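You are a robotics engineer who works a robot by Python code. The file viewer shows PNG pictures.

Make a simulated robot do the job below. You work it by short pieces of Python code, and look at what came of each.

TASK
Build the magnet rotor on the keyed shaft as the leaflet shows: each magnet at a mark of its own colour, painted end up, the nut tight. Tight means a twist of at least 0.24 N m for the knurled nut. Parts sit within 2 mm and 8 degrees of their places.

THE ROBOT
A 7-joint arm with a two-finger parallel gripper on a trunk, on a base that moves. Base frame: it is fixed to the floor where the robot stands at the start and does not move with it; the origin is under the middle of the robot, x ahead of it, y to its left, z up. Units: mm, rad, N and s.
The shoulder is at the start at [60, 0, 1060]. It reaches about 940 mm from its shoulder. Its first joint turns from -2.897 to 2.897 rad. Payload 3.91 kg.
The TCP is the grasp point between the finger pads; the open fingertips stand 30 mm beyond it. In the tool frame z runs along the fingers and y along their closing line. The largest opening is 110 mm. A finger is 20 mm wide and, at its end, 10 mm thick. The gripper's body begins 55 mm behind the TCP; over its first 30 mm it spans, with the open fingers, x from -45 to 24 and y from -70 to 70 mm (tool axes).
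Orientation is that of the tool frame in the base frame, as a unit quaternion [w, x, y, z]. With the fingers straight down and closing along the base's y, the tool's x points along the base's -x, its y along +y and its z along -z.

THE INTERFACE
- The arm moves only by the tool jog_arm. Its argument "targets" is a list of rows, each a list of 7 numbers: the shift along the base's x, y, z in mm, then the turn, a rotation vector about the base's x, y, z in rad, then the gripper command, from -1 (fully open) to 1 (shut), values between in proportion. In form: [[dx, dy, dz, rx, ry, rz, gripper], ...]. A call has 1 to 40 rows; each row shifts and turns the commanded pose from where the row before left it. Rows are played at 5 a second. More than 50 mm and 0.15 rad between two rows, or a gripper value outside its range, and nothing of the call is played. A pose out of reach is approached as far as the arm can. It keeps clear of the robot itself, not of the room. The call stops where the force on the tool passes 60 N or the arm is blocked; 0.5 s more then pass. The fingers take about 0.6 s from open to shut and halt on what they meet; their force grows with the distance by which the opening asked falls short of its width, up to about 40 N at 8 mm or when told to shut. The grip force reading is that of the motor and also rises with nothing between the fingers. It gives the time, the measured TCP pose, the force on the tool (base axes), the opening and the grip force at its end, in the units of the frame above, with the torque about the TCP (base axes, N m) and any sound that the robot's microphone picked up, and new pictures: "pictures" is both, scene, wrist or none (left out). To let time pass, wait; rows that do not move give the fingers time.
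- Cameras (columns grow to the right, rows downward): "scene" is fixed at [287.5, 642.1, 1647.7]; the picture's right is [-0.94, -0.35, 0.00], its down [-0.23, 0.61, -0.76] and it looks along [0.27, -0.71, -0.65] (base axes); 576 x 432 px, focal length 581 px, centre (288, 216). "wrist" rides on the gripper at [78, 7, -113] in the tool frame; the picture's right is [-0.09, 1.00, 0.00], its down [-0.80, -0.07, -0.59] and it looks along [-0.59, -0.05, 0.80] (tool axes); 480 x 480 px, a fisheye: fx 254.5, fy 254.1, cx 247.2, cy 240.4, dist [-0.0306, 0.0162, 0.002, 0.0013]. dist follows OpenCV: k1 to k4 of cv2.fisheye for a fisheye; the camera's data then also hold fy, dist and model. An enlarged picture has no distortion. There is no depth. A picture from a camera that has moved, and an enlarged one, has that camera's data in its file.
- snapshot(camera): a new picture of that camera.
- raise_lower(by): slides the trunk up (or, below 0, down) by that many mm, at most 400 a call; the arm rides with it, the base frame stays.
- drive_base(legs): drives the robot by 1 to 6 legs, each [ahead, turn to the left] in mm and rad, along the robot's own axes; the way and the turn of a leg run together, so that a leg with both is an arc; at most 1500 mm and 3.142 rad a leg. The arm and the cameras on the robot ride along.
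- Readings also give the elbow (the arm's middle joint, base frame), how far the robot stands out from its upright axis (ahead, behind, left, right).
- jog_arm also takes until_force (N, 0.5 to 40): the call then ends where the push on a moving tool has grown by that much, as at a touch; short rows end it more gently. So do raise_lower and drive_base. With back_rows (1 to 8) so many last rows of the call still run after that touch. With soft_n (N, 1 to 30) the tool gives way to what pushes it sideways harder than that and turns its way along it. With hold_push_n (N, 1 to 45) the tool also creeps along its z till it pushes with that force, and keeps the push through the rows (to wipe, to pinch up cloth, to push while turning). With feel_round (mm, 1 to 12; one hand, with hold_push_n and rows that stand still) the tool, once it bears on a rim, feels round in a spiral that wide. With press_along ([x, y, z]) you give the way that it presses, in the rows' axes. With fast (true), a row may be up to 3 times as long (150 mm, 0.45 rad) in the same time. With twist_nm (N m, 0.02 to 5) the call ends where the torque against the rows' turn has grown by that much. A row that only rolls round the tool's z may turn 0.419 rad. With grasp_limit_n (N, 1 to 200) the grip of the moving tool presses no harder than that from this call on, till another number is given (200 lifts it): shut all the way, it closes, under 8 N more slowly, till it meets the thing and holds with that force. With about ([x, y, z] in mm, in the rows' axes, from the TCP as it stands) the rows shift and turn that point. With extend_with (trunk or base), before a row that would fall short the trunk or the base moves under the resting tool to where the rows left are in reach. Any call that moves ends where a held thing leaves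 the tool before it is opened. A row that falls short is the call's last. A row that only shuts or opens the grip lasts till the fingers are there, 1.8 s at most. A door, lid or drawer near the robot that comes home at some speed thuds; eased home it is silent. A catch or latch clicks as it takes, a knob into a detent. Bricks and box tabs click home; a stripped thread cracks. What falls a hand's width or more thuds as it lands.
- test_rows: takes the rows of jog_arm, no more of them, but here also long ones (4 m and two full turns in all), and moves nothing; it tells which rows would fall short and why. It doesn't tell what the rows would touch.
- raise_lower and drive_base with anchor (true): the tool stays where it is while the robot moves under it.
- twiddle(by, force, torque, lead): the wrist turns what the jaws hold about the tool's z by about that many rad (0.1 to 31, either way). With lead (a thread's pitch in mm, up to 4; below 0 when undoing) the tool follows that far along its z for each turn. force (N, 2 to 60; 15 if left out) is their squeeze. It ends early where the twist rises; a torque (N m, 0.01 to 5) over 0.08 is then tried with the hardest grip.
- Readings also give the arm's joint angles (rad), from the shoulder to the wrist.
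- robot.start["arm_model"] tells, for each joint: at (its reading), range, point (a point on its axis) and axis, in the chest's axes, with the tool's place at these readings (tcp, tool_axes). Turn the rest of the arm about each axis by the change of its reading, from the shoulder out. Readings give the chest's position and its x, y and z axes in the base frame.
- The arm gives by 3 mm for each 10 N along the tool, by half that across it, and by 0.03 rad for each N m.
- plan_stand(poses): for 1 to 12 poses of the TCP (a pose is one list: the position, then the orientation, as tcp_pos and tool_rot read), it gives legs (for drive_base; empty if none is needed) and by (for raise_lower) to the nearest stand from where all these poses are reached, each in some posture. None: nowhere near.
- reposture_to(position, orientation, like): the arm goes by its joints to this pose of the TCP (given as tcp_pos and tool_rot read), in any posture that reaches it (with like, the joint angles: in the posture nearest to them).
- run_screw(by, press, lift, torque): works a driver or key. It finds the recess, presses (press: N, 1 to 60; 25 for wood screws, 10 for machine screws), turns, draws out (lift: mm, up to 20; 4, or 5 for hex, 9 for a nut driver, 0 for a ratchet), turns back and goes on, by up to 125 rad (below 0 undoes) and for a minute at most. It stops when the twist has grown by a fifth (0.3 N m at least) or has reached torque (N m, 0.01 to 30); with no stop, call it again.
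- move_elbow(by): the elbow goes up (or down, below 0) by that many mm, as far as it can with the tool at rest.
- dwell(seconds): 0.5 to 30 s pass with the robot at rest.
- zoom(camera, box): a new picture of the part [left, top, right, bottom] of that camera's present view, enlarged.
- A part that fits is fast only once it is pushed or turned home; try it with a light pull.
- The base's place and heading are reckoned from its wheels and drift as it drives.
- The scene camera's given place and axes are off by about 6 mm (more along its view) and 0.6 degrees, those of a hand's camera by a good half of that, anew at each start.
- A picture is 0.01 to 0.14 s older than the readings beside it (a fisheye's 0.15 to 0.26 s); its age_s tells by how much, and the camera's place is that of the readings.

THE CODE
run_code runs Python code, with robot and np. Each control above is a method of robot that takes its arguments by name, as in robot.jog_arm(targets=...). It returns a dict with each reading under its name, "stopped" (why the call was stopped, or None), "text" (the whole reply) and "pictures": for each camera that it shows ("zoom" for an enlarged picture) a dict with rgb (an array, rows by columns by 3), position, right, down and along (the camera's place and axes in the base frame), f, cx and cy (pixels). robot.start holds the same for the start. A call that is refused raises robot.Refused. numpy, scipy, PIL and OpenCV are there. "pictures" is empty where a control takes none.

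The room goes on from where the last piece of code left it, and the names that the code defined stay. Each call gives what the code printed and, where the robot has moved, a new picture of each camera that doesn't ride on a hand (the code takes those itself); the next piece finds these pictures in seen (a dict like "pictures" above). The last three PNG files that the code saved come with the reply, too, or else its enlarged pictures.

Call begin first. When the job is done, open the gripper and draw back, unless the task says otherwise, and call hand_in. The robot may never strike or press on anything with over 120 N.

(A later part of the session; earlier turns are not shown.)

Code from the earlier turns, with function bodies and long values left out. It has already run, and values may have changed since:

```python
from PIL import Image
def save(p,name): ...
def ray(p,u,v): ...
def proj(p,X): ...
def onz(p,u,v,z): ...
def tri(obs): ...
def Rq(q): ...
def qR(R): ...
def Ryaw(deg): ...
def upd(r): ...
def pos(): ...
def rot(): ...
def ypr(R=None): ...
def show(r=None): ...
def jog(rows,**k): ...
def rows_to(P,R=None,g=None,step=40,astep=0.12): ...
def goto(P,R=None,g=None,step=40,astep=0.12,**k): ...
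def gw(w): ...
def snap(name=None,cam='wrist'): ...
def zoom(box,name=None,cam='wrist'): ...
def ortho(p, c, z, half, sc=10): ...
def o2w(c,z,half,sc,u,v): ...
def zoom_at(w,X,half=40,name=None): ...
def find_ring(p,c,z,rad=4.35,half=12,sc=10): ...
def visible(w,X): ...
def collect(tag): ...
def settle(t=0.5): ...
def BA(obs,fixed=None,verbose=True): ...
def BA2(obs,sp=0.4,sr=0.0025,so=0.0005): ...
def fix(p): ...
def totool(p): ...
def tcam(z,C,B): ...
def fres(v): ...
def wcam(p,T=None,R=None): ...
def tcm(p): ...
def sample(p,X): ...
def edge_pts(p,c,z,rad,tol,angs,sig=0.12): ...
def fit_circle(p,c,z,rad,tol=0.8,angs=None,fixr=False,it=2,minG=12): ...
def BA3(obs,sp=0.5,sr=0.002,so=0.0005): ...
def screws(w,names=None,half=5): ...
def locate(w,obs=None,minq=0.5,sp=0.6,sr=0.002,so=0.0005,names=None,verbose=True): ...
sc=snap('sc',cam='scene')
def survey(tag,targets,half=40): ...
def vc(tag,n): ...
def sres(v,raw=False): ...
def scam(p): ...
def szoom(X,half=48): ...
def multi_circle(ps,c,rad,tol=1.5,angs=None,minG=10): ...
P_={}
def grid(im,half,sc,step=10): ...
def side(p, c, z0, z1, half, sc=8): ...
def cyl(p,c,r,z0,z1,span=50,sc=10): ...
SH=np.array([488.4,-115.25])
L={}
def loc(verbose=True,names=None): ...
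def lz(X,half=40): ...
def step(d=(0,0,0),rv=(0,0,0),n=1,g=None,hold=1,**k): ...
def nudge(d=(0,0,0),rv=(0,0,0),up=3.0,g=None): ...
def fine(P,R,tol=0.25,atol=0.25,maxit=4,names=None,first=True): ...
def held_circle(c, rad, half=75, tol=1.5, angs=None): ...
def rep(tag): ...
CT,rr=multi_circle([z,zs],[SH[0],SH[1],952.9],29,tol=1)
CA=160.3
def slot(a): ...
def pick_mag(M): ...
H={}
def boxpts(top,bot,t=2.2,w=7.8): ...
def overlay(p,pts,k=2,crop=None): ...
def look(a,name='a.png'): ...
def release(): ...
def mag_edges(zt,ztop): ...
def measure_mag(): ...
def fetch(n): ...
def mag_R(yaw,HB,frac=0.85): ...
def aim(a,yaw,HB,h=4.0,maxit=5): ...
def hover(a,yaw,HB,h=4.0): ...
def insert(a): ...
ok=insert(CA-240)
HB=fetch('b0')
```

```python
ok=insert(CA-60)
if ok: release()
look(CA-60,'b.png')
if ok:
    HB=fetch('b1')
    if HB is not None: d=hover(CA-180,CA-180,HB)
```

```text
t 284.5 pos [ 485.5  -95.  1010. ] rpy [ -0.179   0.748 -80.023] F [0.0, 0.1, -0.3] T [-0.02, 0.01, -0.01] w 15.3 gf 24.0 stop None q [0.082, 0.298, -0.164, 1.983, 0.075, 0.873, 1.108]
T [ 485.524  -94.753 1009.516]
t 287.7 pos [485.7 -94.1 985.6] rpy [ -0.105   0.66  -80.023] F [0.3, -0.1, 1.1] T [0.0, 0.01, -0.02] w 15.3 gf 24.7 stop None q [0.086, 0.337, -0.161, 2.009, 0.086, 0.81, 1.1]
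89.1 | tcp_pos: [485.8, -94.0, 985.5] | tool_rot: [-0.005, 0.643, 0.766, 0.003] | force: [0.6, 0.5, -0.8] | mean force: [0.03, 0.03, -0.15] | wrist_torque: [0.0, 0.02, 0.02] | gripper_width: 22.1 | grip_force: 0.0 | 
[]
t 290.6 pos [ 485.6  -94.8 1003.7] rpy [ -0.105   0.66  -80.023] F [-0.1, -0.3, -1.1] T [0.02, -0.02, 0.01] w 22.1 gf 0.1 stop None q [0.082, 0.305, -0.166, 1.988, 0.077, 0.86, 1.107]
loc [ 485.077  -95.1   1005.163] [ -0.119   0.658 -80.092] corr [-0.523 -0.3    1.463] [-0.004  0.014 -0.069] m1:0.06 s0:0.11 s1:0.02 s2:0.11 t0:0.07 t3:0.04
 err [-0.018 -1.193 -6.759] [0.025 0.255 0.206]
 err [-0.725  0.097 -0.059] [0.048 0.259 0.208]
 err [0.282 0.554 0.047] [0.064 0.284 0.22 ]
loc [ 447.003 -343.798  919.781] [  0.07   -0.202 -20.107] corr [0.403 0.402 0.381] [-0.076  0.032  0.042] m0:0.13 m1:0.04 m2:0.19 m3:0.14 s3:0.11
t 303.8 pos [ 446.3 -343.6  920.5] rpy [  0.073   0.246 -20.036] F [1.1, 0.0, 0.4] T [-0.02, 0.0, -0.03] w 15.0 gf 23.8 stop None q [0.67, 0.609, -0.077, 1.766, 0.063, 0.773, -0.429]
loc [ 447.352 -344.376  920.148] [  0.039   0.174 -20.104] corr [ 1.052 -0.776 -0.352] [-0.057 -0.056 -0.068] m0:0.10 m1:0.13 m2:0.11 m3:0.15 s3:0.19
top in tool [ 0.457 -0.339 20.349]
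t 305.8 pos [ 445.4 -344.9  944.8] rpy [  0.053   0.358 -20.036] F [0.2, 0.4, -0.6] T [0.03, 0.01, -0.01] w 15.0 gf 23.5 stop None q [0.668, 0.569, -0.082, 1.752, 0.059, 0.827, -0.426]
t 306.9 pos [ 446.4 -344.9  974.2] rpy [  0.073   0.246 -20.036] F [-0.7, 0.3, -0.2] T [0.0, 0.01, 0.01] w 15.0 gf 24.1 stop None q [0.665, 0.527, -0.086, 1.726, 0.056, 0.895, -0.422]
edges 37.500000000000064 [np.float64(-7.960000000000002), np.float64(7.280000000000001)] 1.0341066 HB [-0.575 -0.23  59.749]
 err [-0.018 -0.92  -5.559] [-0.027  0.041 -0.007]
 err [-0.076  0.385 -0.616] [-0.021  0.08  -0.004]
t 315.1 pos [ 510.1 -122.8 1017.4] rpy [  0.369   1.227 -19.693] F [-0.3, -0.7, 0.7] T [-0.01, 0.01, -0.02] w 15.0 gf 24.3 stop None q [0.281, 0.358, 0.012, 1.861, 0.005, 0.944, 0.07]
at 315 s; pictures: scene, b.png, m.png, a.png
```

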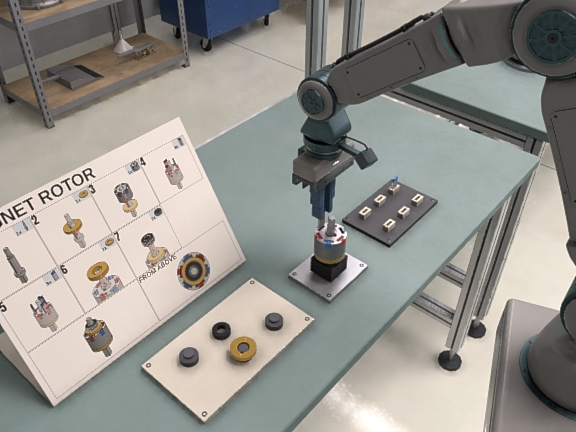

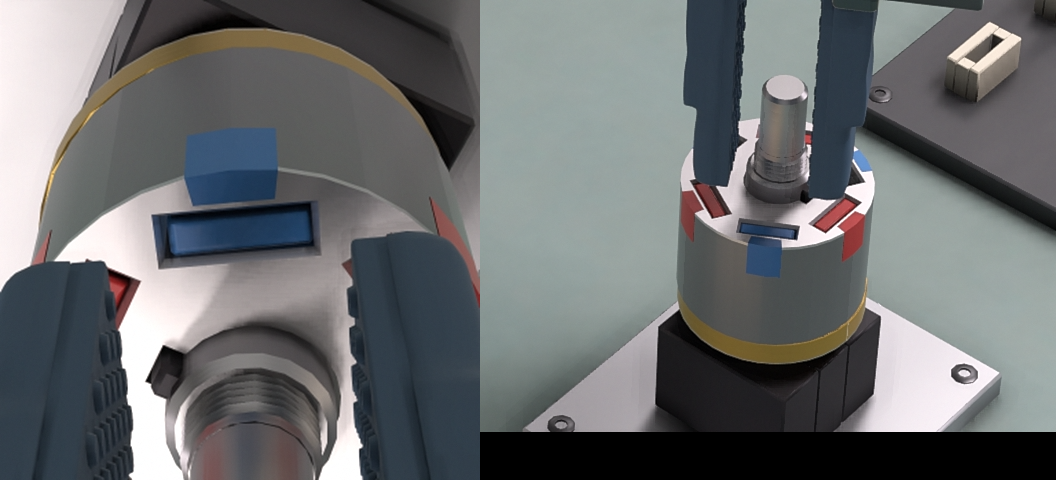

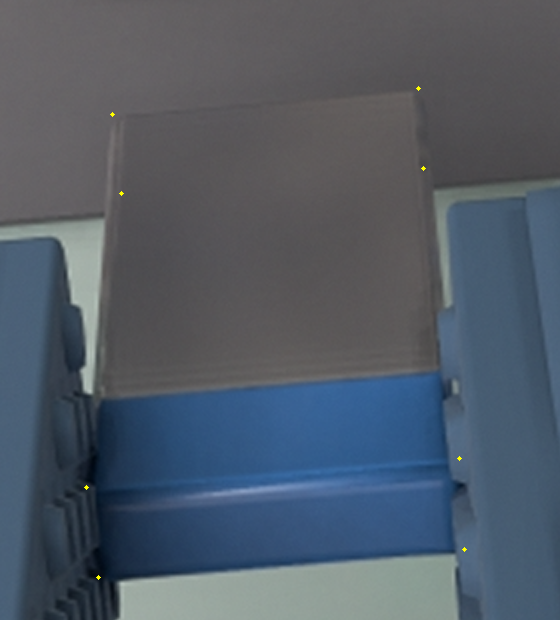

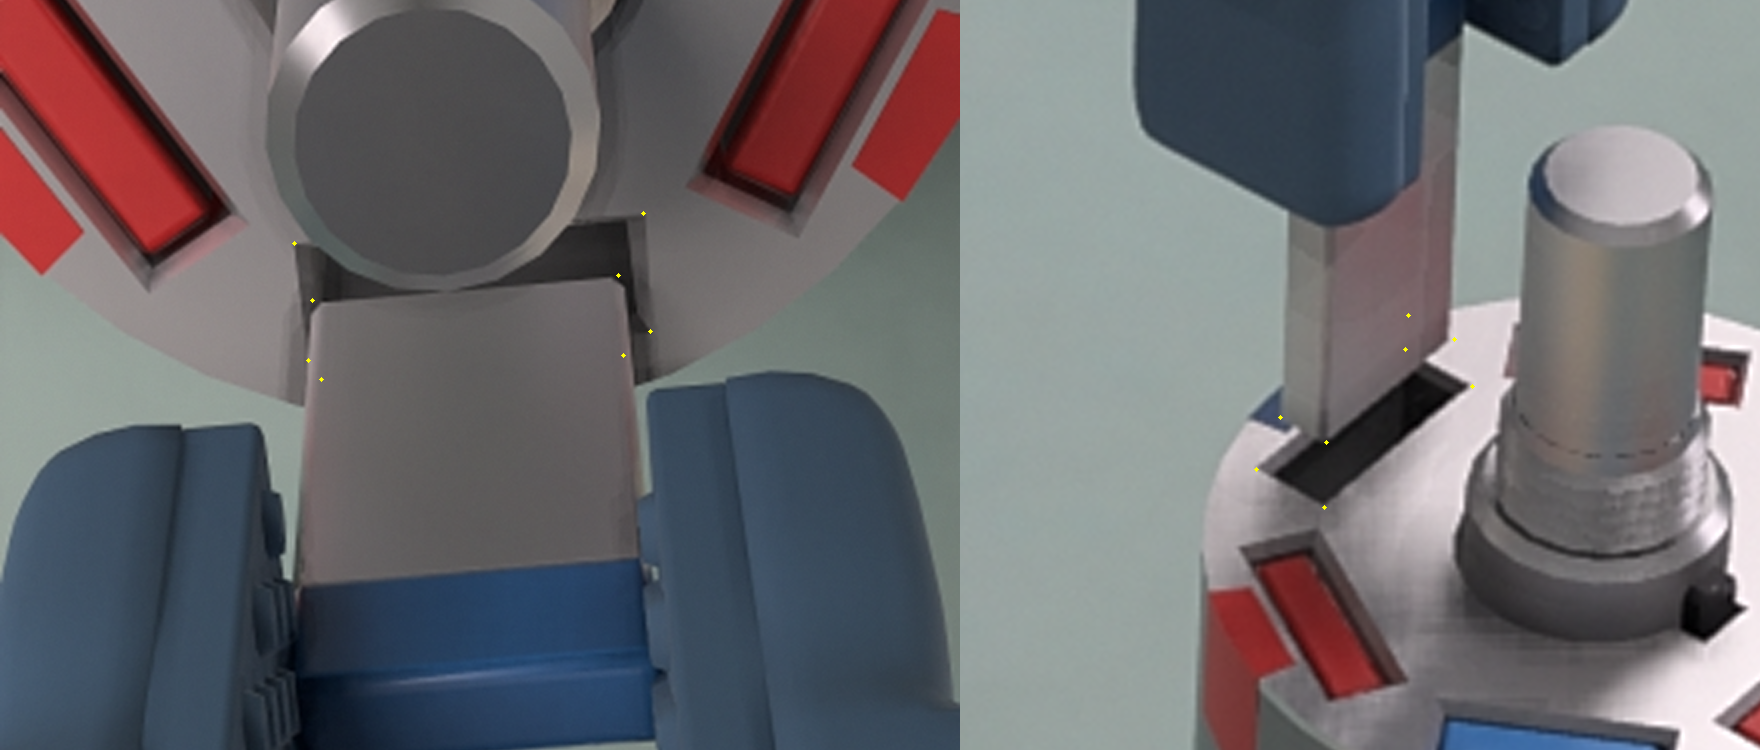

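```python
ok=insert(CA-180)
if ok: release()
look(CA-180,'b.png')
if ok:
    HB=fetch('b2')
    if HB is not None: d=hover(CA+60,CA-120,HB)
```

```text
t 317.1 pos [ 509.9 -124.8 1007.9] rpy [  0.369   1.227 -19.693] F [-0.3, 0.1, -1.2] T [0.01, 0.01, 0.02] w 15.0 gf 24.2 stop None q [0.281, 0.37, 0.012, 1.874, 0.005, 0.918, 0.07]
T [ 509.289 -123.22  1007.279]
t 320.3 pos [ 508.5 -121.7  985.9] rpy [  0.369   1.227 -19.693] F [-0.4, -1.0, -0.2] T [-0.03, 0.0, -0.01] w 15.0 gf 24.4 stop None q [0.279, 0.403, 0.01, 1.897, 0.005, 0.862, 0.072]
7 | tcp_pos: [508.5, -121.6, 985.8] | tool_rot: [-0.01, 0.171, 0.985, 0.005] | force: [0.2, -0.6, -0.2] | mean force: [-0.11, -0.02, -0.12] | wrist_torque: [0.02, 0.0, 0.02] | gripper_width: 22.1 | grip_force: 0.1 | 
[]
t 323.2 pos [ 508.9 -122.4 1003.5] rpy [  0.369   1.227 -19.693] F [0.4, 0.0, -0.1] T [-0.02, -0.03, 0.03] w 22.1 gf 0.1 stop None q [0.281, 0.375, 0.009, 1.878, 0.005, 0.909, 0.068]
loc [ 509.093 -123.832 1003.736] [  0.345   1.255 -19.692] corr [ 0.193 -1.432  0.236] [-0.013  0.035  0.002] m1:0.10 m2:0.09 m3:0.23 s0:0.06 s1:0.09 s2:0.11 s3:0.02 t0:0.08 t3:0.05
 err [-1.002  1.245 -4.278] [ 0.018 -0.002  0.232]
 err [-0.588  0.203 -1.092] [-0.04  -0.064  0.214]
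 err [-0.627  0.336 -1.023] [-0.046 -0.065  0.21 ]
loc [ 428.458 -396.778  920.725] [ -0.052   0.045 -20.109] corr [ 1.758 -0.078 -0.875] [-0.054 -0.053  0.04 ] m0:0.06 m2:0.04
t 336.5 pos [ 427.2 -395.6  921.1] rpy [  0.073   0.246 -20.149] F [0.1, 1.1, 0.6] T [0.0, 0.0, 0.01] w 14.8 gf 23.7 stop None q [0.744, 0.654, -0.11, 1.679, 0.091, 0.817, -0.543]
loc [ 428.184 -395.805  921.034] [ -0.012   0.213 -20.082] corr [ 0.984 -0.205 -0.066] [-0.09  -0.001  0.067] m0:0.01 m2:0.05 m3:0.08
top in tool [-0.159 -0.129 21.233]
t 338.6 pos [ 425.4 -395.2  944.9] rpy [  0.073   0.246 -20.149] F [-0.5, -0.4, 0.8] T [0.02, 0.01, -0.01] w 14.8 gf 23.5 stop None q [0.74, 0.616, -0.115, 1.665, 0.086, 0.867, -0.539]
t 339.7 pos [ 426.5 -395.1  975. ] rpy [  0.073   0.246 -20.149] F [-0.5, -0.5, 0.3] T [0.02, 0.0, 0.04] w 14.8 gf 23.1 stop None q [0.738, 0.574, -0.12, 1.644, 0.08, 0.93, -0.536]
edges 35.60000000000004 [np.float64(-7.760000000000002), np.float64(7.320000000000001)] 2.253491 HB [-1.405 -0.11  60.633]
 err [-1.592 -0.717 -3.521] [ 0.119  0.24  -0.171]
 err [-0.652 -0.916 -0.316] [-0.244  0.058 -0.132]
 err [0.061 0.425 0.705] [-0.244  0.106 -0.13 ]
 err [-0.596  0.076  0.057] [ 0.033 -0.178  0.128]
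 err [ 1.289 -0.41  -0.554] [ 0.041 -0.108  0.122]
t 352.4 pos [ 470.3 -128.1 1018.6] rpy [ 0.376  1.693 40.246] F [0.2, 0.1, 0.1] T [0.0, 0.0, 0.0] w 14.8 gf 23.4 stop None q [0.426, 0.279, 0.157, 1.979, -0.084, 0.908, -0.925]
at 352 s; pictures: scene, b.png, m.png, a.png
```

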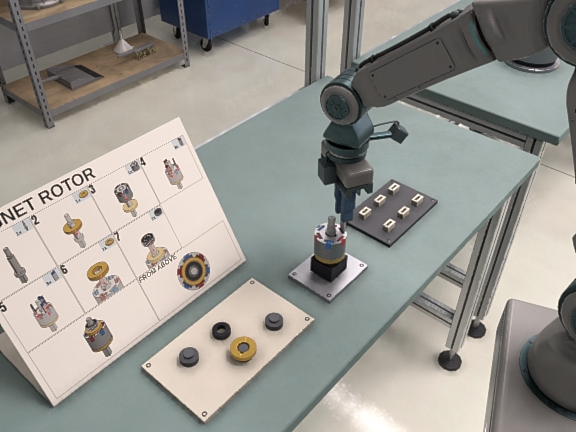

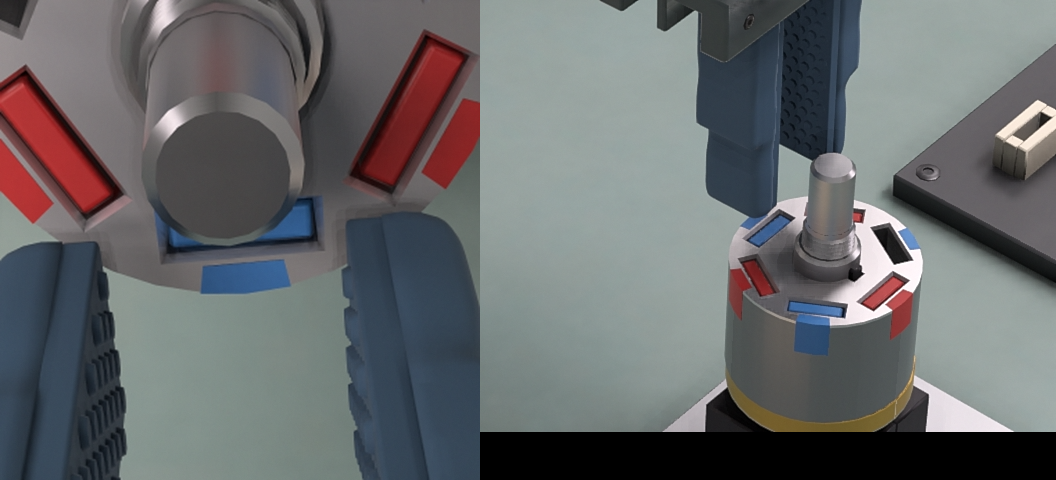

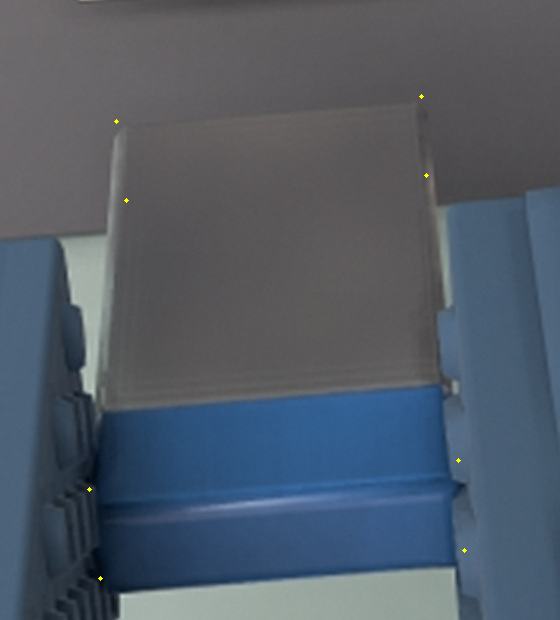

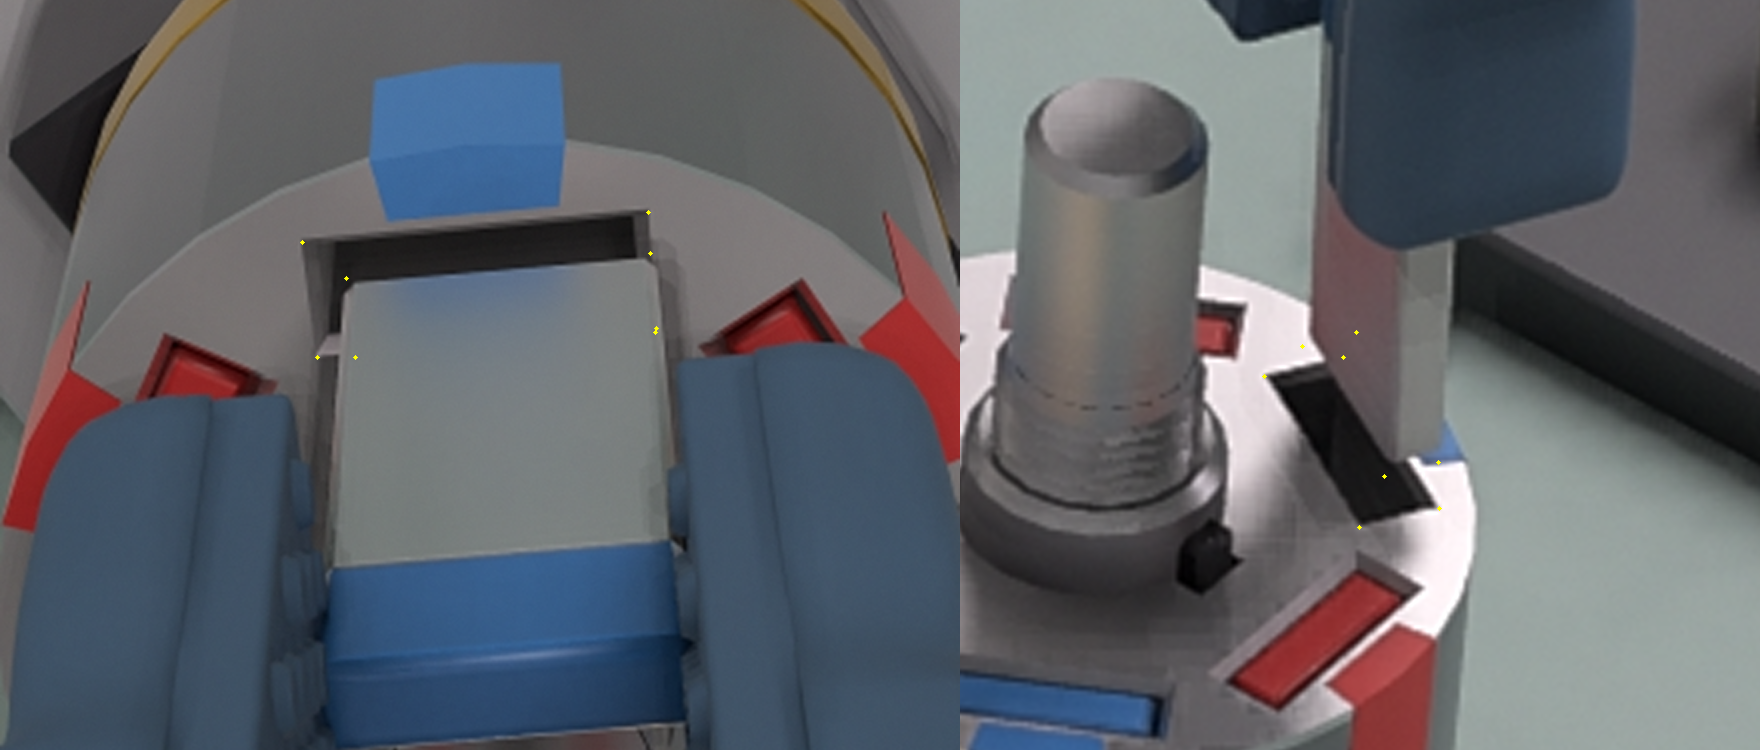

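```python
HB=np.array([-0.85,-0.11,59.4]); H['top']=np.array([-0.45,0,20.0])
d=aim(CA+60,CA-120,HB,maxit=6)
```

```text
err [ 1.677 -0.072 -1.801] [ 0.716 -0.907  0.119]
 err [ 0.059  0.562 -0.398] [0.391 0.024 0.152]
 err [-0.284  0.508 -0.336] [-0.033 -0.353  0.145]
 err [ 0.111 -0.959 -0.308] [ 0.023 -0.337  0.157]
 err [-0.624  0.397 -0.568] [-0.202  0.27  -0.342]
 err [-0.909  0.277 -0.697] [0.305 0.399 0.165]
t 358.9 pos [ 472.5 -128.  1016.9] rpy [-0.205  0.441 40.24 ] F [0.2, 0.3, -0.4] T [-0.02, -0.01, 0.02] w 14.8 gf 23.5 stop None q [0.438, 0.276, 0.159, 1.99, -0.065, 0.881, -0.944]
at 359 s; pictures: scene, a.png
```

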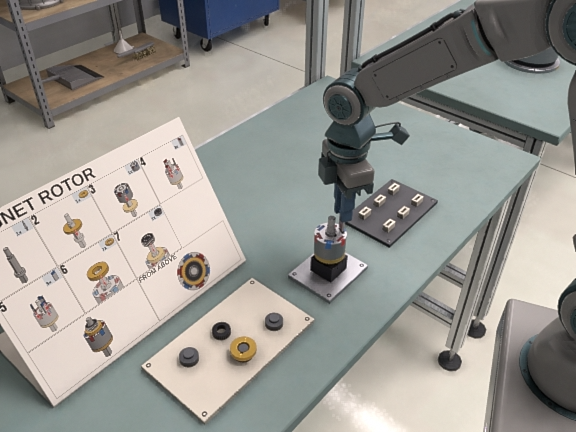

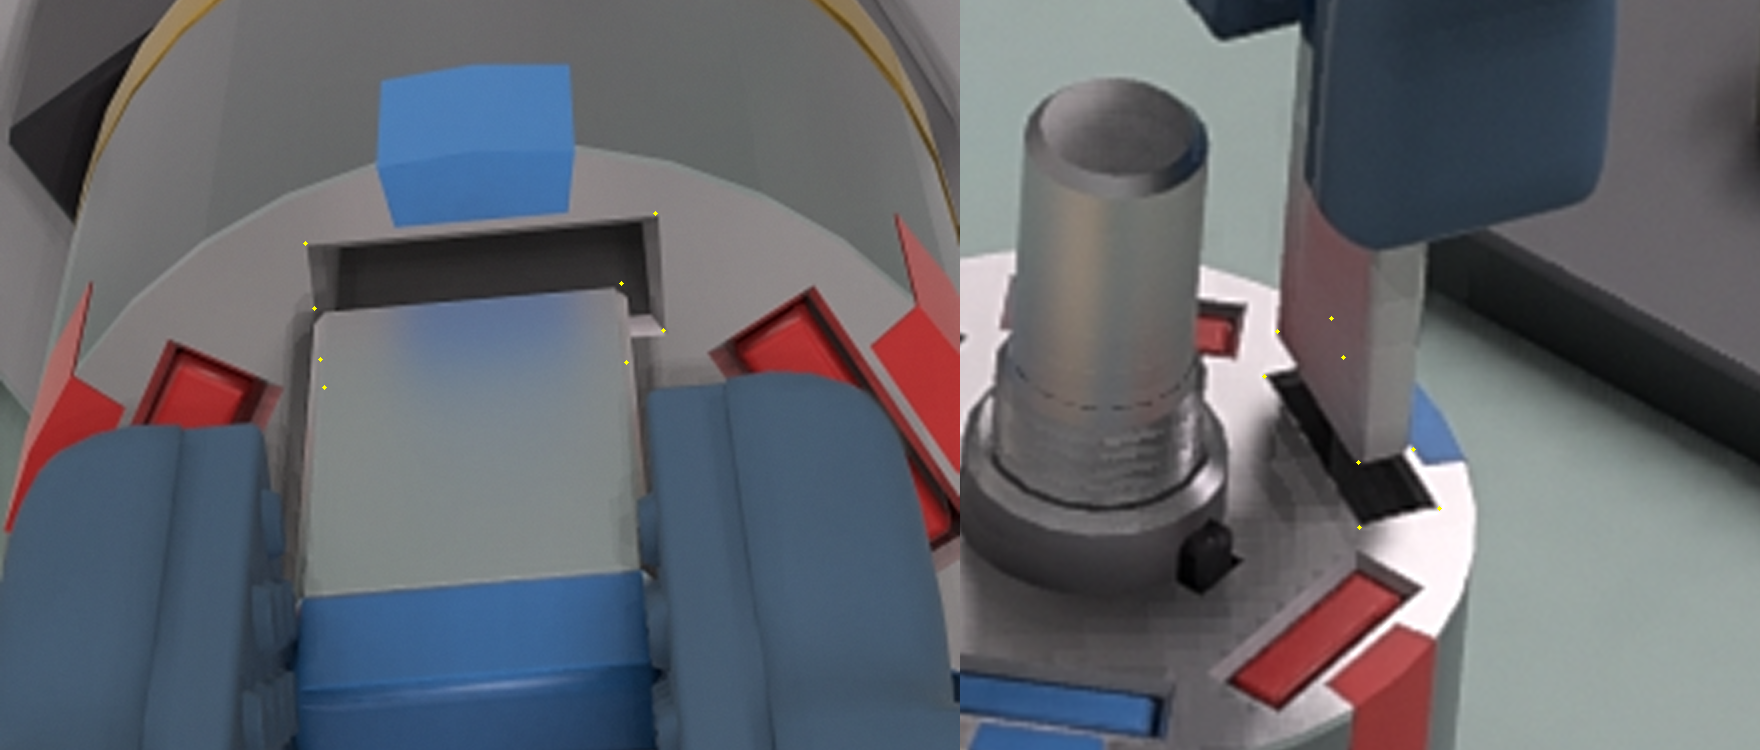

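```python
def shift_to(target,HB,tol=0.45,maxit=6,d0=None):
    d=d0
    for i in range(maxit):
        if d is not None: nudge((0.65*d[0],0.65*d[1],0))
        T,R=loc(verbose=False); d=np.array(target)-(T+R.apply(HB)); print(' err',d,ypr(R))
        if np.linalg.norm(d[:2])<tol: break
    return d
d=shift_to(slot(CA+60)+[0,0,4],HB,d0=d)
ok=False
if np.linalg.norm(d[:2])<0.6:
    ok=insert(CA+60)
    if ok: release()
look(CA+60,'b.png')
```

```text
err [ 0.463 -0.225  0.513] [-0.207  0.401 40.152]
 err [-0.825  0.322  1.261] [-0.24   0.463 40.152]
 err [ 0.377 -0.092  1.164] [-0.151  0.403 40.153]
t 364.8 pos [ 471.9 -130.2 1007.7] rpy [-0.205  0.441 40.24 ] F [0.6, 0.4, -1.1] T [0.0, 0.02, -0.02] w 14.8 gf 24.3 stop None q [0.435, 0.29, 0.157, 2.007, -0.068, 0.85, -0.941]
T [ 471.487 -129.436 1006.463]
t 368.0 pos [ 470.7 -128.4  983.8] rpy [-0.205  0.441 40.24 ] F [0.3, -0.2, -0.5] T [0.04, -0.02, 0.02] w 14.8 gf 22.9 stop None q [0.464, 0.328, 0.192, 2.033, -0.098, 0.789, -0.913]
9.4 | tcp_pos: [470.7, -128.5, 983.7] | tool_rot: [-0.003, -0.344, 0.939, 0.0] | force: [0.3, -0.4, -0.3] | mean force: [-0.01, 0.04, -0.12] | wrist_torque: [0.01, 0.0, 0.0] | gripper_width: 22.1 | grip_force: 0.1 | 
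[]
t 370.9 pos [ 471.8 -128.8 1003.9] rpy [ 0.118  0.323 40.241] F [-0.4, 0.1, 0.2] T [-0.02, 0.01, 0.01] w 22.1 gf 0.0 stop None q [0.471, 0.297, 0.197, 2.009, -0.08, 0.846, -0.929]
loc [ 471.807 -128.967 1004.259] [ 0.102  0.335 40.166] corr [ 0.007 -0.167  0.359] [-0.02  -0.002 -0.075] m1:0.17 m2:0.10 s0:0.05 s1:0.06 s2:5.88 s3:0.08 t0:0.02
at 371 s; pictures: scene, b.png
```

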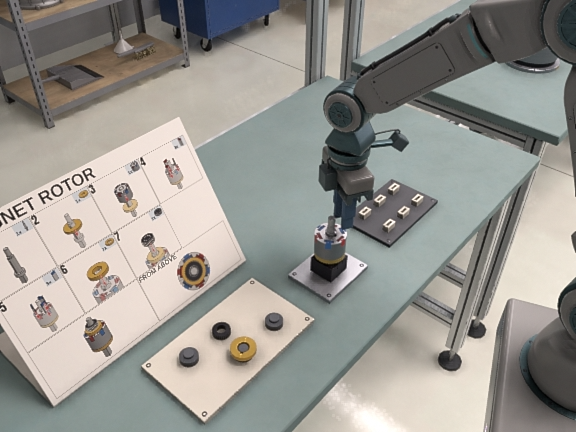

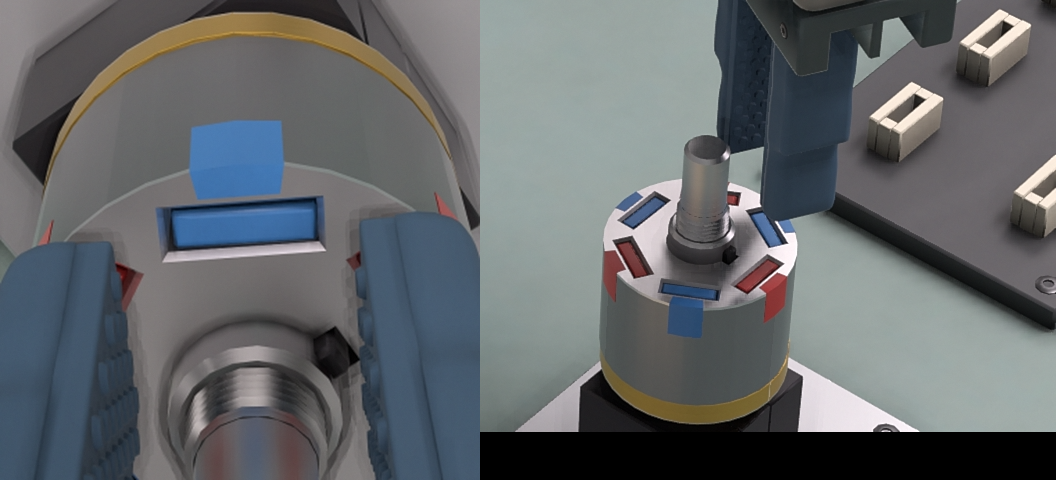

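```python
step((0,0,45),n=3,hold=0)
goto([550,-140,1045],Ryaw(-20),g=gw(60)); settle()
V=survey('v6',{'core':[SH[0],SH[1],953,45]})
z=vc('v6','core'); print(fit_circle(z,CT,CT[2],29)[:3])
Image.fromarray(grid(ortho(z,CT,CT[2],32,10),32,10)).save('a.png')
Bs=P_['small'][0]
goto([Bs[0],Bs[1],1045],Ryaw(-80.2)); goto([Bs[0],Bs[1],932],Ryaw(-80.2),step=25); settle()
fine([Bs[0],Bs[1],926],Ryaw(-80.2),tol=0.5,atol=0.4,maxit=3,first=False); show()
z=lz(Bs,55); print(fit_circle(z,Bs,Bs[2],21.4)[:3]); Image.fromarray(np.hstack([L['w']['rgb'],z['rgb']])).save('b.png')
```

```text
loc [ 550.049 -141.278 1042.767] [  0.178   0.337 -19.964] corr [ 0.049 -0.578  1.267] [ 0.017  0.07  -0.042] m1:0.18 m2:0.18 m3:0.02 s0:0.07 s1:0.04 s2:0.17 s3:0.07 t0:0.08 t3:0.04
(array([ 488.684, -115.097,  953.047]), np.float64(28.933138437581274), 0.9555555555555556)
 err [ 0.326  3.135 -6.811] [ 0.036 -0.175  0.011]
 err [-0.286 -0.822 -0.078] [ 0.017 -0.228 -0.018]
 err [ 0.204 -0.896 -0.665] [-0.109  0.196 -0.023]
t 381.4 pos [558.7 120.9 926.5] rpy [  0.249   0.06  -80.183] F [0.1, 0.5, 0.3] T [-0.01, 0.03, -0.02] w 60.3 gf 0.1 stop None q [-0.281, 0.585, -0.056, 1.789, 0.047, 0.763, 1.599]
(array([557.938, 119.768, 880.163]), np.float64(21.519380688620153), 0.8666666666666667)
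at 381 s; pictures: scene, a.png, b.png
```

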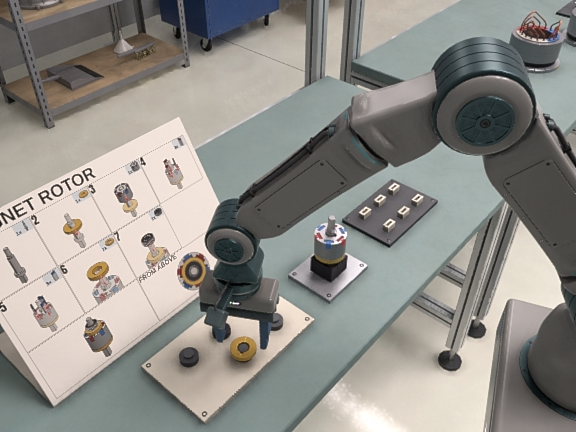

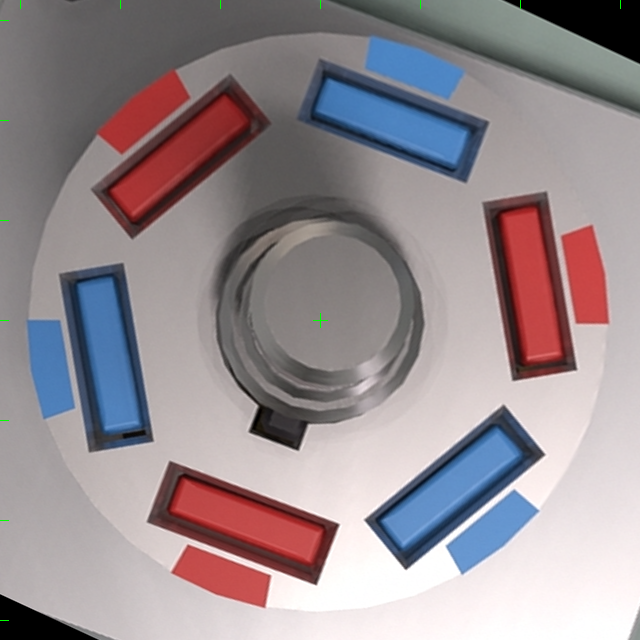

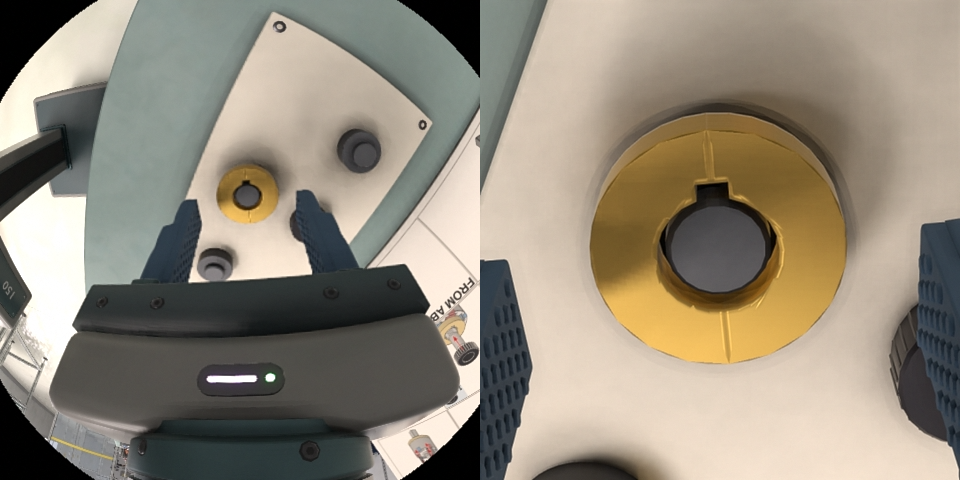

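```python
T=L['T']; r=step((0.2,-0.7,904.0-T[2]),n=6,hold=3,until_force=5); show(); T,R=loc()
z=lz(Bs,60); C,rr,q,_=fit_circle(z,Bs,Bs[2],21.4); d=C-T; print(d)
if np.linalg.norm(d[:2])>0.8: nudge((d[0]*0.7,d[1]*0.7,0))
jog([[0]*6+[gw(47)]]*2); jog([[0]*6+[1]],grasp_limit_n=30); settle(0.7); show(); T,R=loc()
z=lz(Bs,60); C,rr,q,_=fit_circle(z,Bs,Bs[2],21.4); HS=R.inv().apply(C-T); print(C,rr,q,'in tool',HS)
r=step((0,0,16),n=5,hold=2,until_force=10); show()
goto([Bs[0],Bs[1],1050],None,step=25); goto([SH[0],SH[1],1050],Ryaw(-19.8),step=25,astep=0.1); settle(0.7); show()
HS,z=held_circle(HS,21.5,half=60)
Image.fromarray(grid(ortho(z,HS,HS[2],25,14),25,14)).save('a.png'); T,R=loc(); print(T+R.apply(HS))
```

```text
t 383.4 pos [557.7 120.5 902.3] rpy [  0.249   0.06  -80.183] F [-0.3, 0.1, 0.1] T [-0.02, 0.01, 0.0] w 60.3 gf 0.1 stop None q [-0.279, 0.625, -0.056, 1.801, 0.052, 0.712, 1.593]
loc [557.74  120.161 902.344] [  0.253   0.052 -80.214] corr [ 0.04  -0.339  0.044] [-0.007 -0.005 -0.031] t2:0.01
[  0.432   0.098 -22.181]
t 386.3 pos [558.  121.  901.9] rpy [  0.249   0.06  -80.183] F [-0.1, 0.8, 0.9] T [-0.01, 0.0, 0.03] w 40.9 gf 27.0 stop None q [-0.279, 0.627, -0.056, 1.799, 0.052, 0.712, 1.595]
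loc [557.606 120.575 902.329] [  0.275   0.065 -80.215] corr [-0.394 -0.425  0.429] [ 0.01  -0.024 -0.032] t1:0.02 t2:0.03
[557.688 120.093 880.163] 21.48218699620344 0.6666666666666666 in tool [-0.514 -0.107 22.166]
t 387.9 pos [558.7 119.6 919.5] rpy [  0.249   0.06  -80.183] F [-0.1, 0.5, -1.3] T [0.0, 0.01, -0.01] w 40.9 gf 26.9 stop None q [-0.281, 0.597, -0.059, 1.791, 0.051, 0.75, 1.595]
t 392.9 pos [ 487.8 -113.8 1048.9] rpy [  0.      0.    -20.149] F [-0.1, 0.2, -0.4] T [-0.05, 0.01, 0.02] w 40.9 gf 27.3 stop None q [0.22, 0.251, -0.045, 1.916, 0.014, 0.972, 0.077]
held [-0.436 -0.18  22.166] 21.513788194098268 0.7777777777777778
loc [ 487.594 -114.189 1048.774] [  0.016   0.019 -20.055] corr [-0.206 -0.389 -0.126] [0.022 0.012 0.094] m0:0.09 m1:0.09 m2:0.07 m3:0.15 s0:0.11 s1:0.03 s2:0.14 s3:0.01 t0:0.11 t2:0.17 t3:0.02
[ 487.937 -114.499 1026.608]
at 393 s; pictures: scene, a.png
```

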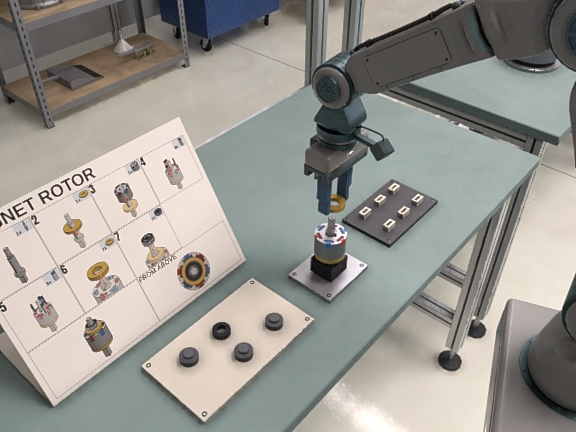

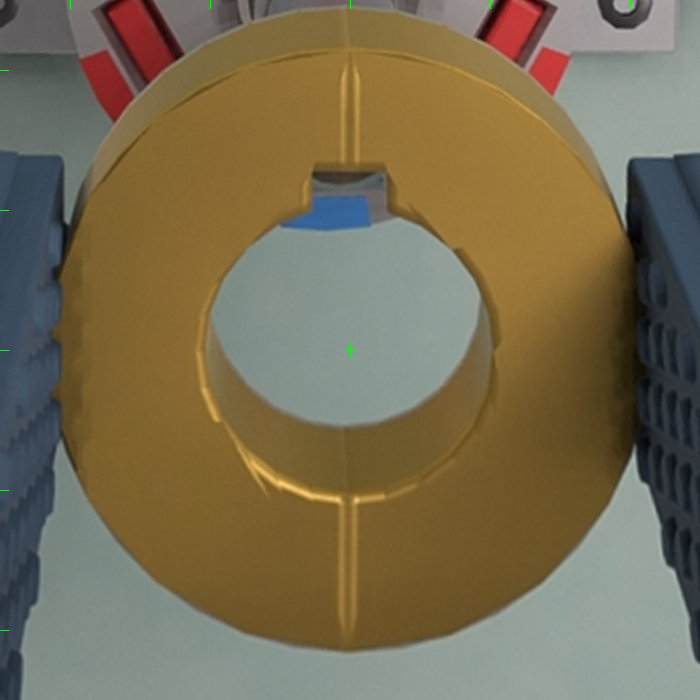

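```python
HSB=HS+[0,0,8]; SH2=np.array([488.6,-115.2])
b=T+R.apply(HSB); step((SH2[0]-b[0],SH2[1]-b[1],-15),n=2,hold=0)
r=step((0,0,965.5-(b[2]-15)),n=10,hold=3,until_force=5); show()
d=shift_to([SH2[0],SH2[1],965],HSB)
if not r['stopped']:
    r=step((0,0,-15),n=11,hold=2,until_force=5); show(); settle()
T,R=loc(); print('bottom',T+R.apply(HSB))
z=lz([SH[0],SH[1],960],60); zs=szoom([SH[0],SH[1],955],48); Image.fromarray(np.hstack([z['rgb'],np.pad(zs['rgb'],((0,48),(0,0),(0,0)))])).save('a.png')
```

```text
t 396.3 pos [ 489.2 -116.1  996.2] rpy [  0.      0.    -19.452] F [0.1, 0.0, -0.7] T [0.0, 0.0, -0.03] w 40.9 gf 26.9 stop None q [0.225, 0.332, -0.045, 1.976, 0.021, 0.834, 0.059]
 err [-0.936  1.233 -0.77 ] [  0.044   0.03  -19.55 ]
 err [-1.254  1.199 -0.592] [  0.032   0.03  -19.548]
 err [-0.093 -0.029 -0.956] [ -0.063  -0.011 -19.551]
STOPPED: stopped in row 12: the force on the tool changed by as much as was asked; the commanded pose now lies on the row's line, as far along as the tool got
t 401.8 pos [ 487.4 -115.   983.1] rpy [  0.113   0.019 -19.452] F [0.2, -0.2, 0.2] T [0.03, 0.0, -0.01] w 40.9 gf 27.1 stop stopped in row 12: the force on the tool changed by as much as was asked; the commanded pose now lies on the row's line, as far along as the tool got q [0.225, 0.349, -0.045, 1.993, 0.023, 0.799, 0.058]
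loc [ 487.859 -114.999  983.209] [  0.06   -0.018 -19.54 ] corr [0.459 0.001 0.109] [-0.062 -0.017 -0.088] m1:0.05 m2:0.15 m3:0.53 s0:0.05 s1:0.03 t0:0.02 t3:0.01
bottom [ 488.229 -115.288  953.043]
at 402 s; pictures: scene, a.png
```

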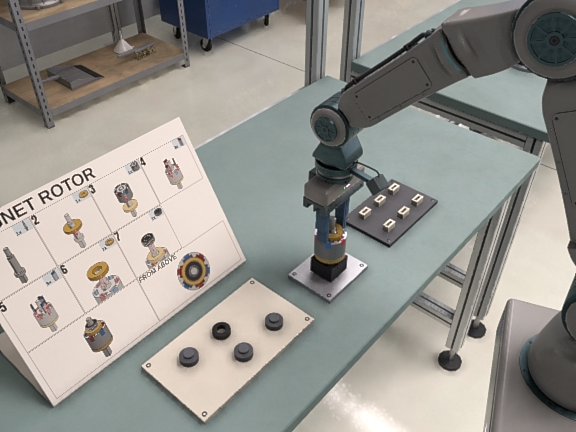

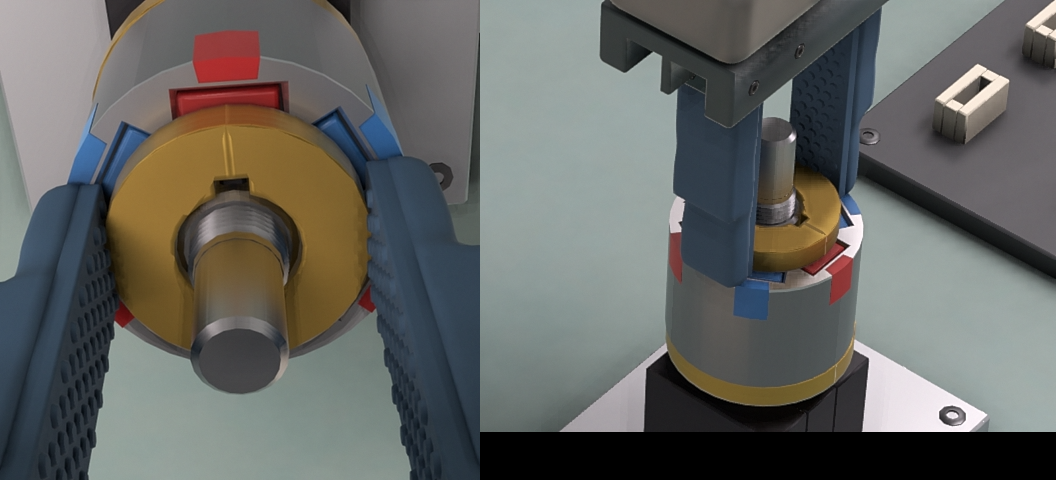

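```python
jog([[0]*6+[gw(50)]]*4); step((0,0,62),n=4,hold=0)
N=P_['nut'][0]
goto([N[0],N[1],1045],Ryaw(-20),g=gw(48)); goto([N[0],N[1],925],Ryaw(-20),step=25); settle()
fine([N[0],N[1],918],Ryaw(-20),tol=0.5,atol=0.3,maxit=3,first=False); show()
z=lz(N,45); print(fit_circle(z,N,N[2],8.5)[:3],fit_circle(z,N,N[2],15.8,minG=5)[:3]); Image.fromarray(np.hstack([L['w']['rgb'],z['rgb']])).save('b.png')
zs=szoom([SH[0],SH[1],960],48); save(zs,'a.png')
Image.fromarray(np.hstack([cyl(vc('v1','shaft'),SH,8,950,975,sc=24),cyl(zs,SH2,8,950,975,sc=24),cyl(zs,SH2,21.5,945,970,sc=24)])).save('c.png')
```

```text
err [ 0.122  0.23  -7.264] [ 0.116 -0.124  0.172]
 err [ 0.06   0.095 -0.339] [-0.502  0.171  0.179]
 err [-0.323 -0.217 -0.073] [ 0.117 -0.155 -0.33 ]
t 411.0 pos [612.6  93.4 918.6] rpy [ -0.113  -0.02  -19.697] F [-0.5, -0.6, -0.2] T [0.01, -0.03, -0.02] w 48.1 gf 0.0 stop None q [-0.143, 0.698, 0.035, 1.602, -0.031, 0.843, 0.534]
(array([610.306,  93.929, 871.953]), np.float64(8.321848437520263), 0.13333333333333333) (array([611.047,  93.846, 871.953]), np.float64(15.858231281746056), 0.36666666666666664)
at 411 s; pictures: scene, b.png, a.png, c.png
```

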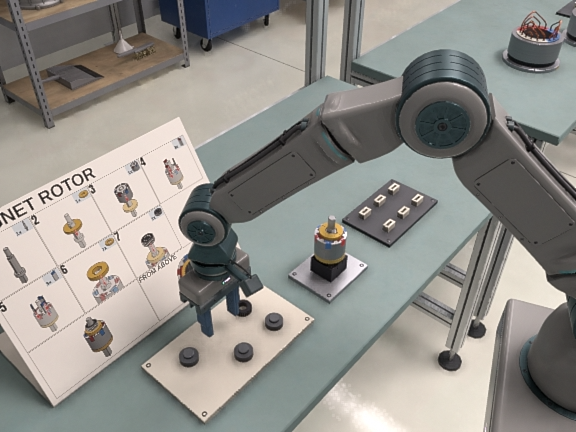

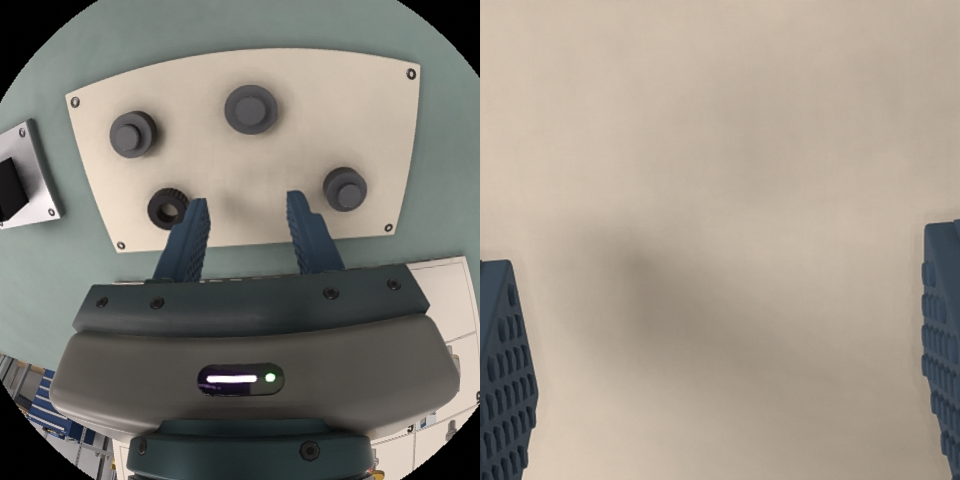

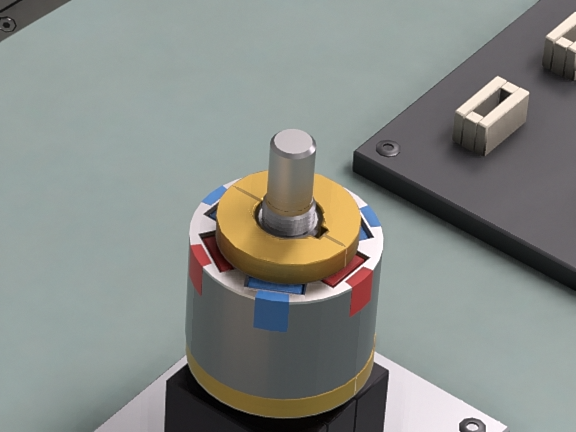

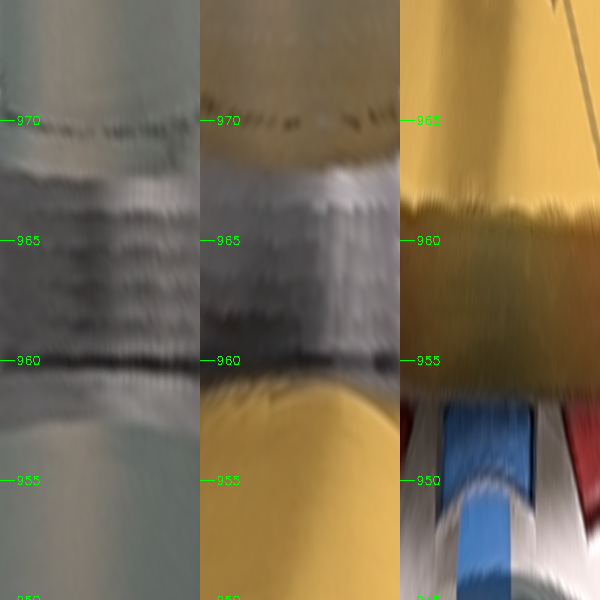

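```python
N2=onz(L['wc'],168,212,872); print(N2,onz(scam(sc),245,306,872))
step((0,0,40),n=3,hold=0); goto([N2[0],N2[1],955],Ryaw(-20),step=25); settle(1); T,R=loc(); show()
z=lz(N2,40); zs=szoom(N2,48)
N2,rr=multi_circle([z,zs],N2,8.5,tol=2.0)
print(fit_circle(z,N2,N2[2],15.8,minG=5)[:3])
Image.fromarray(np.hstack([L['w']['rgb'],z['rgb'],np.pad(zs['rgb'],((0,48),(0,0),(0,0)))])).save('a.png')
```

```text
[597.279  36.213 872.   ] [593.989  33.53  872.   ]
loc [597.19   36.775 954.045] [ -0.143   0.164 -20.203] corr [-0.71   0.275  0.745] [ 0.015  0.07  -0.055] s1:0.04 s2:0.04 t0:0.09 t2:0.03
t 414.1 pos [597.9  36.5 953.3] rpy [ -0.133   0.093 -20.149] F [0.4, -0.3, 0.6] T [-0.01, -0.02, -0.02] w 48.1 gf 0.1 stop None q [-0.051, 0.597, 0.026, 1.667, -0.021, 0.878, 0.436]
[597.882  34.658 872.105] [0.011 0.011] r [8.357 8.602] q [0.956 0.8  ]
(array([597.73 ,  34.752, 872.105]), np.float64(15.83497110507584), 0.8666666666666667)
at 414 s; pictures: scene, a.png
```

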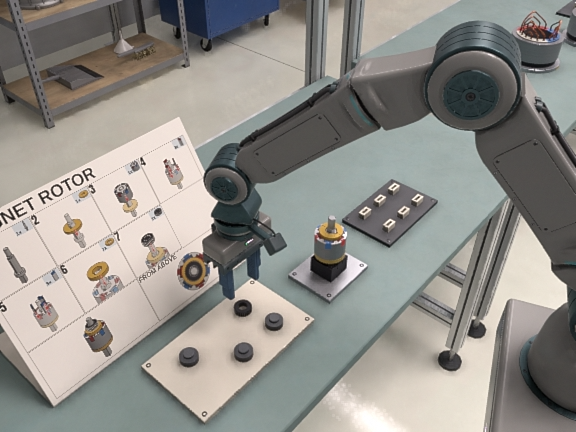

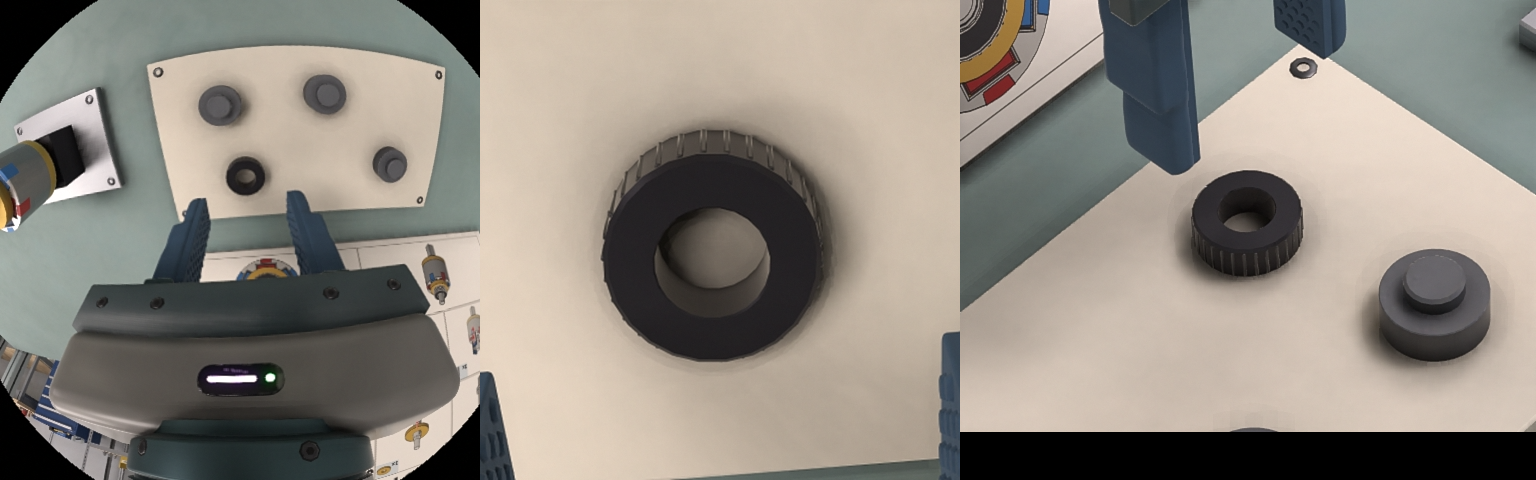

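```python
N=np.array([597.8,34.7,872.05])
fine([N[0],N[1],918],Ryaw(-20),tol=0.5,atol=0.3,maxit=3,first=False)
z=lz(N,45); C,rr,q,_=fit_circle(z,N,N[2],8.4); print(C,rr,q)
if q>0.6 and np.linalg.norm(C-N)<1:
    T=L['T']; r=step((0.6*(N[0]-T[0]),0.6*(N[1]-T[1]),893.3-T[2]),n=7,hold=3,until_force=5); show(); T,R=loc()
    z=lz(N,50); C,rr,q,_=fit_circle(z,N,N[2],8.4); print(C,rr,q,'in tool',R.inv().apply(C-T))
save(z,'a.png')
```

```text
err [  0.597  -2.072 -36.048] [ 0.075 -0.211  0.203]
 err [ 0.853 -1.062 -0.89 ] [-0.062  0.302  0.172]
 err [ 0.184  0.262 -0.457] [-0.051  0.314  0.126]
[597.768  34.745 872.05 ] 8.37737437128088 0.9
t 418.8 pos [596.7  34.5 892.6] rpy [  0.173  -0.319 -20.036] F [0.1, 0.4, -0.6] T [0.0, -0.03, 0.0] w 48.1 gf 0.0 stop None q [-0.047, 0.691, 0.023, 1.703, -0.019, 0.74, 0.429]
loc [596.915  34.319 892.992] [  0.156  -0.284 -20.181] corr [ 0.215 -0.181  0.392] [-0.004  0.038 -0.144] s2:0.10 t0:0.09 t2:0.11
[597.753  34.621 872.05 ] 8.370123427465886 0.9 in tool [-0.579  0.516 20.947]
at 419 s; pictures: scene, a.png
```

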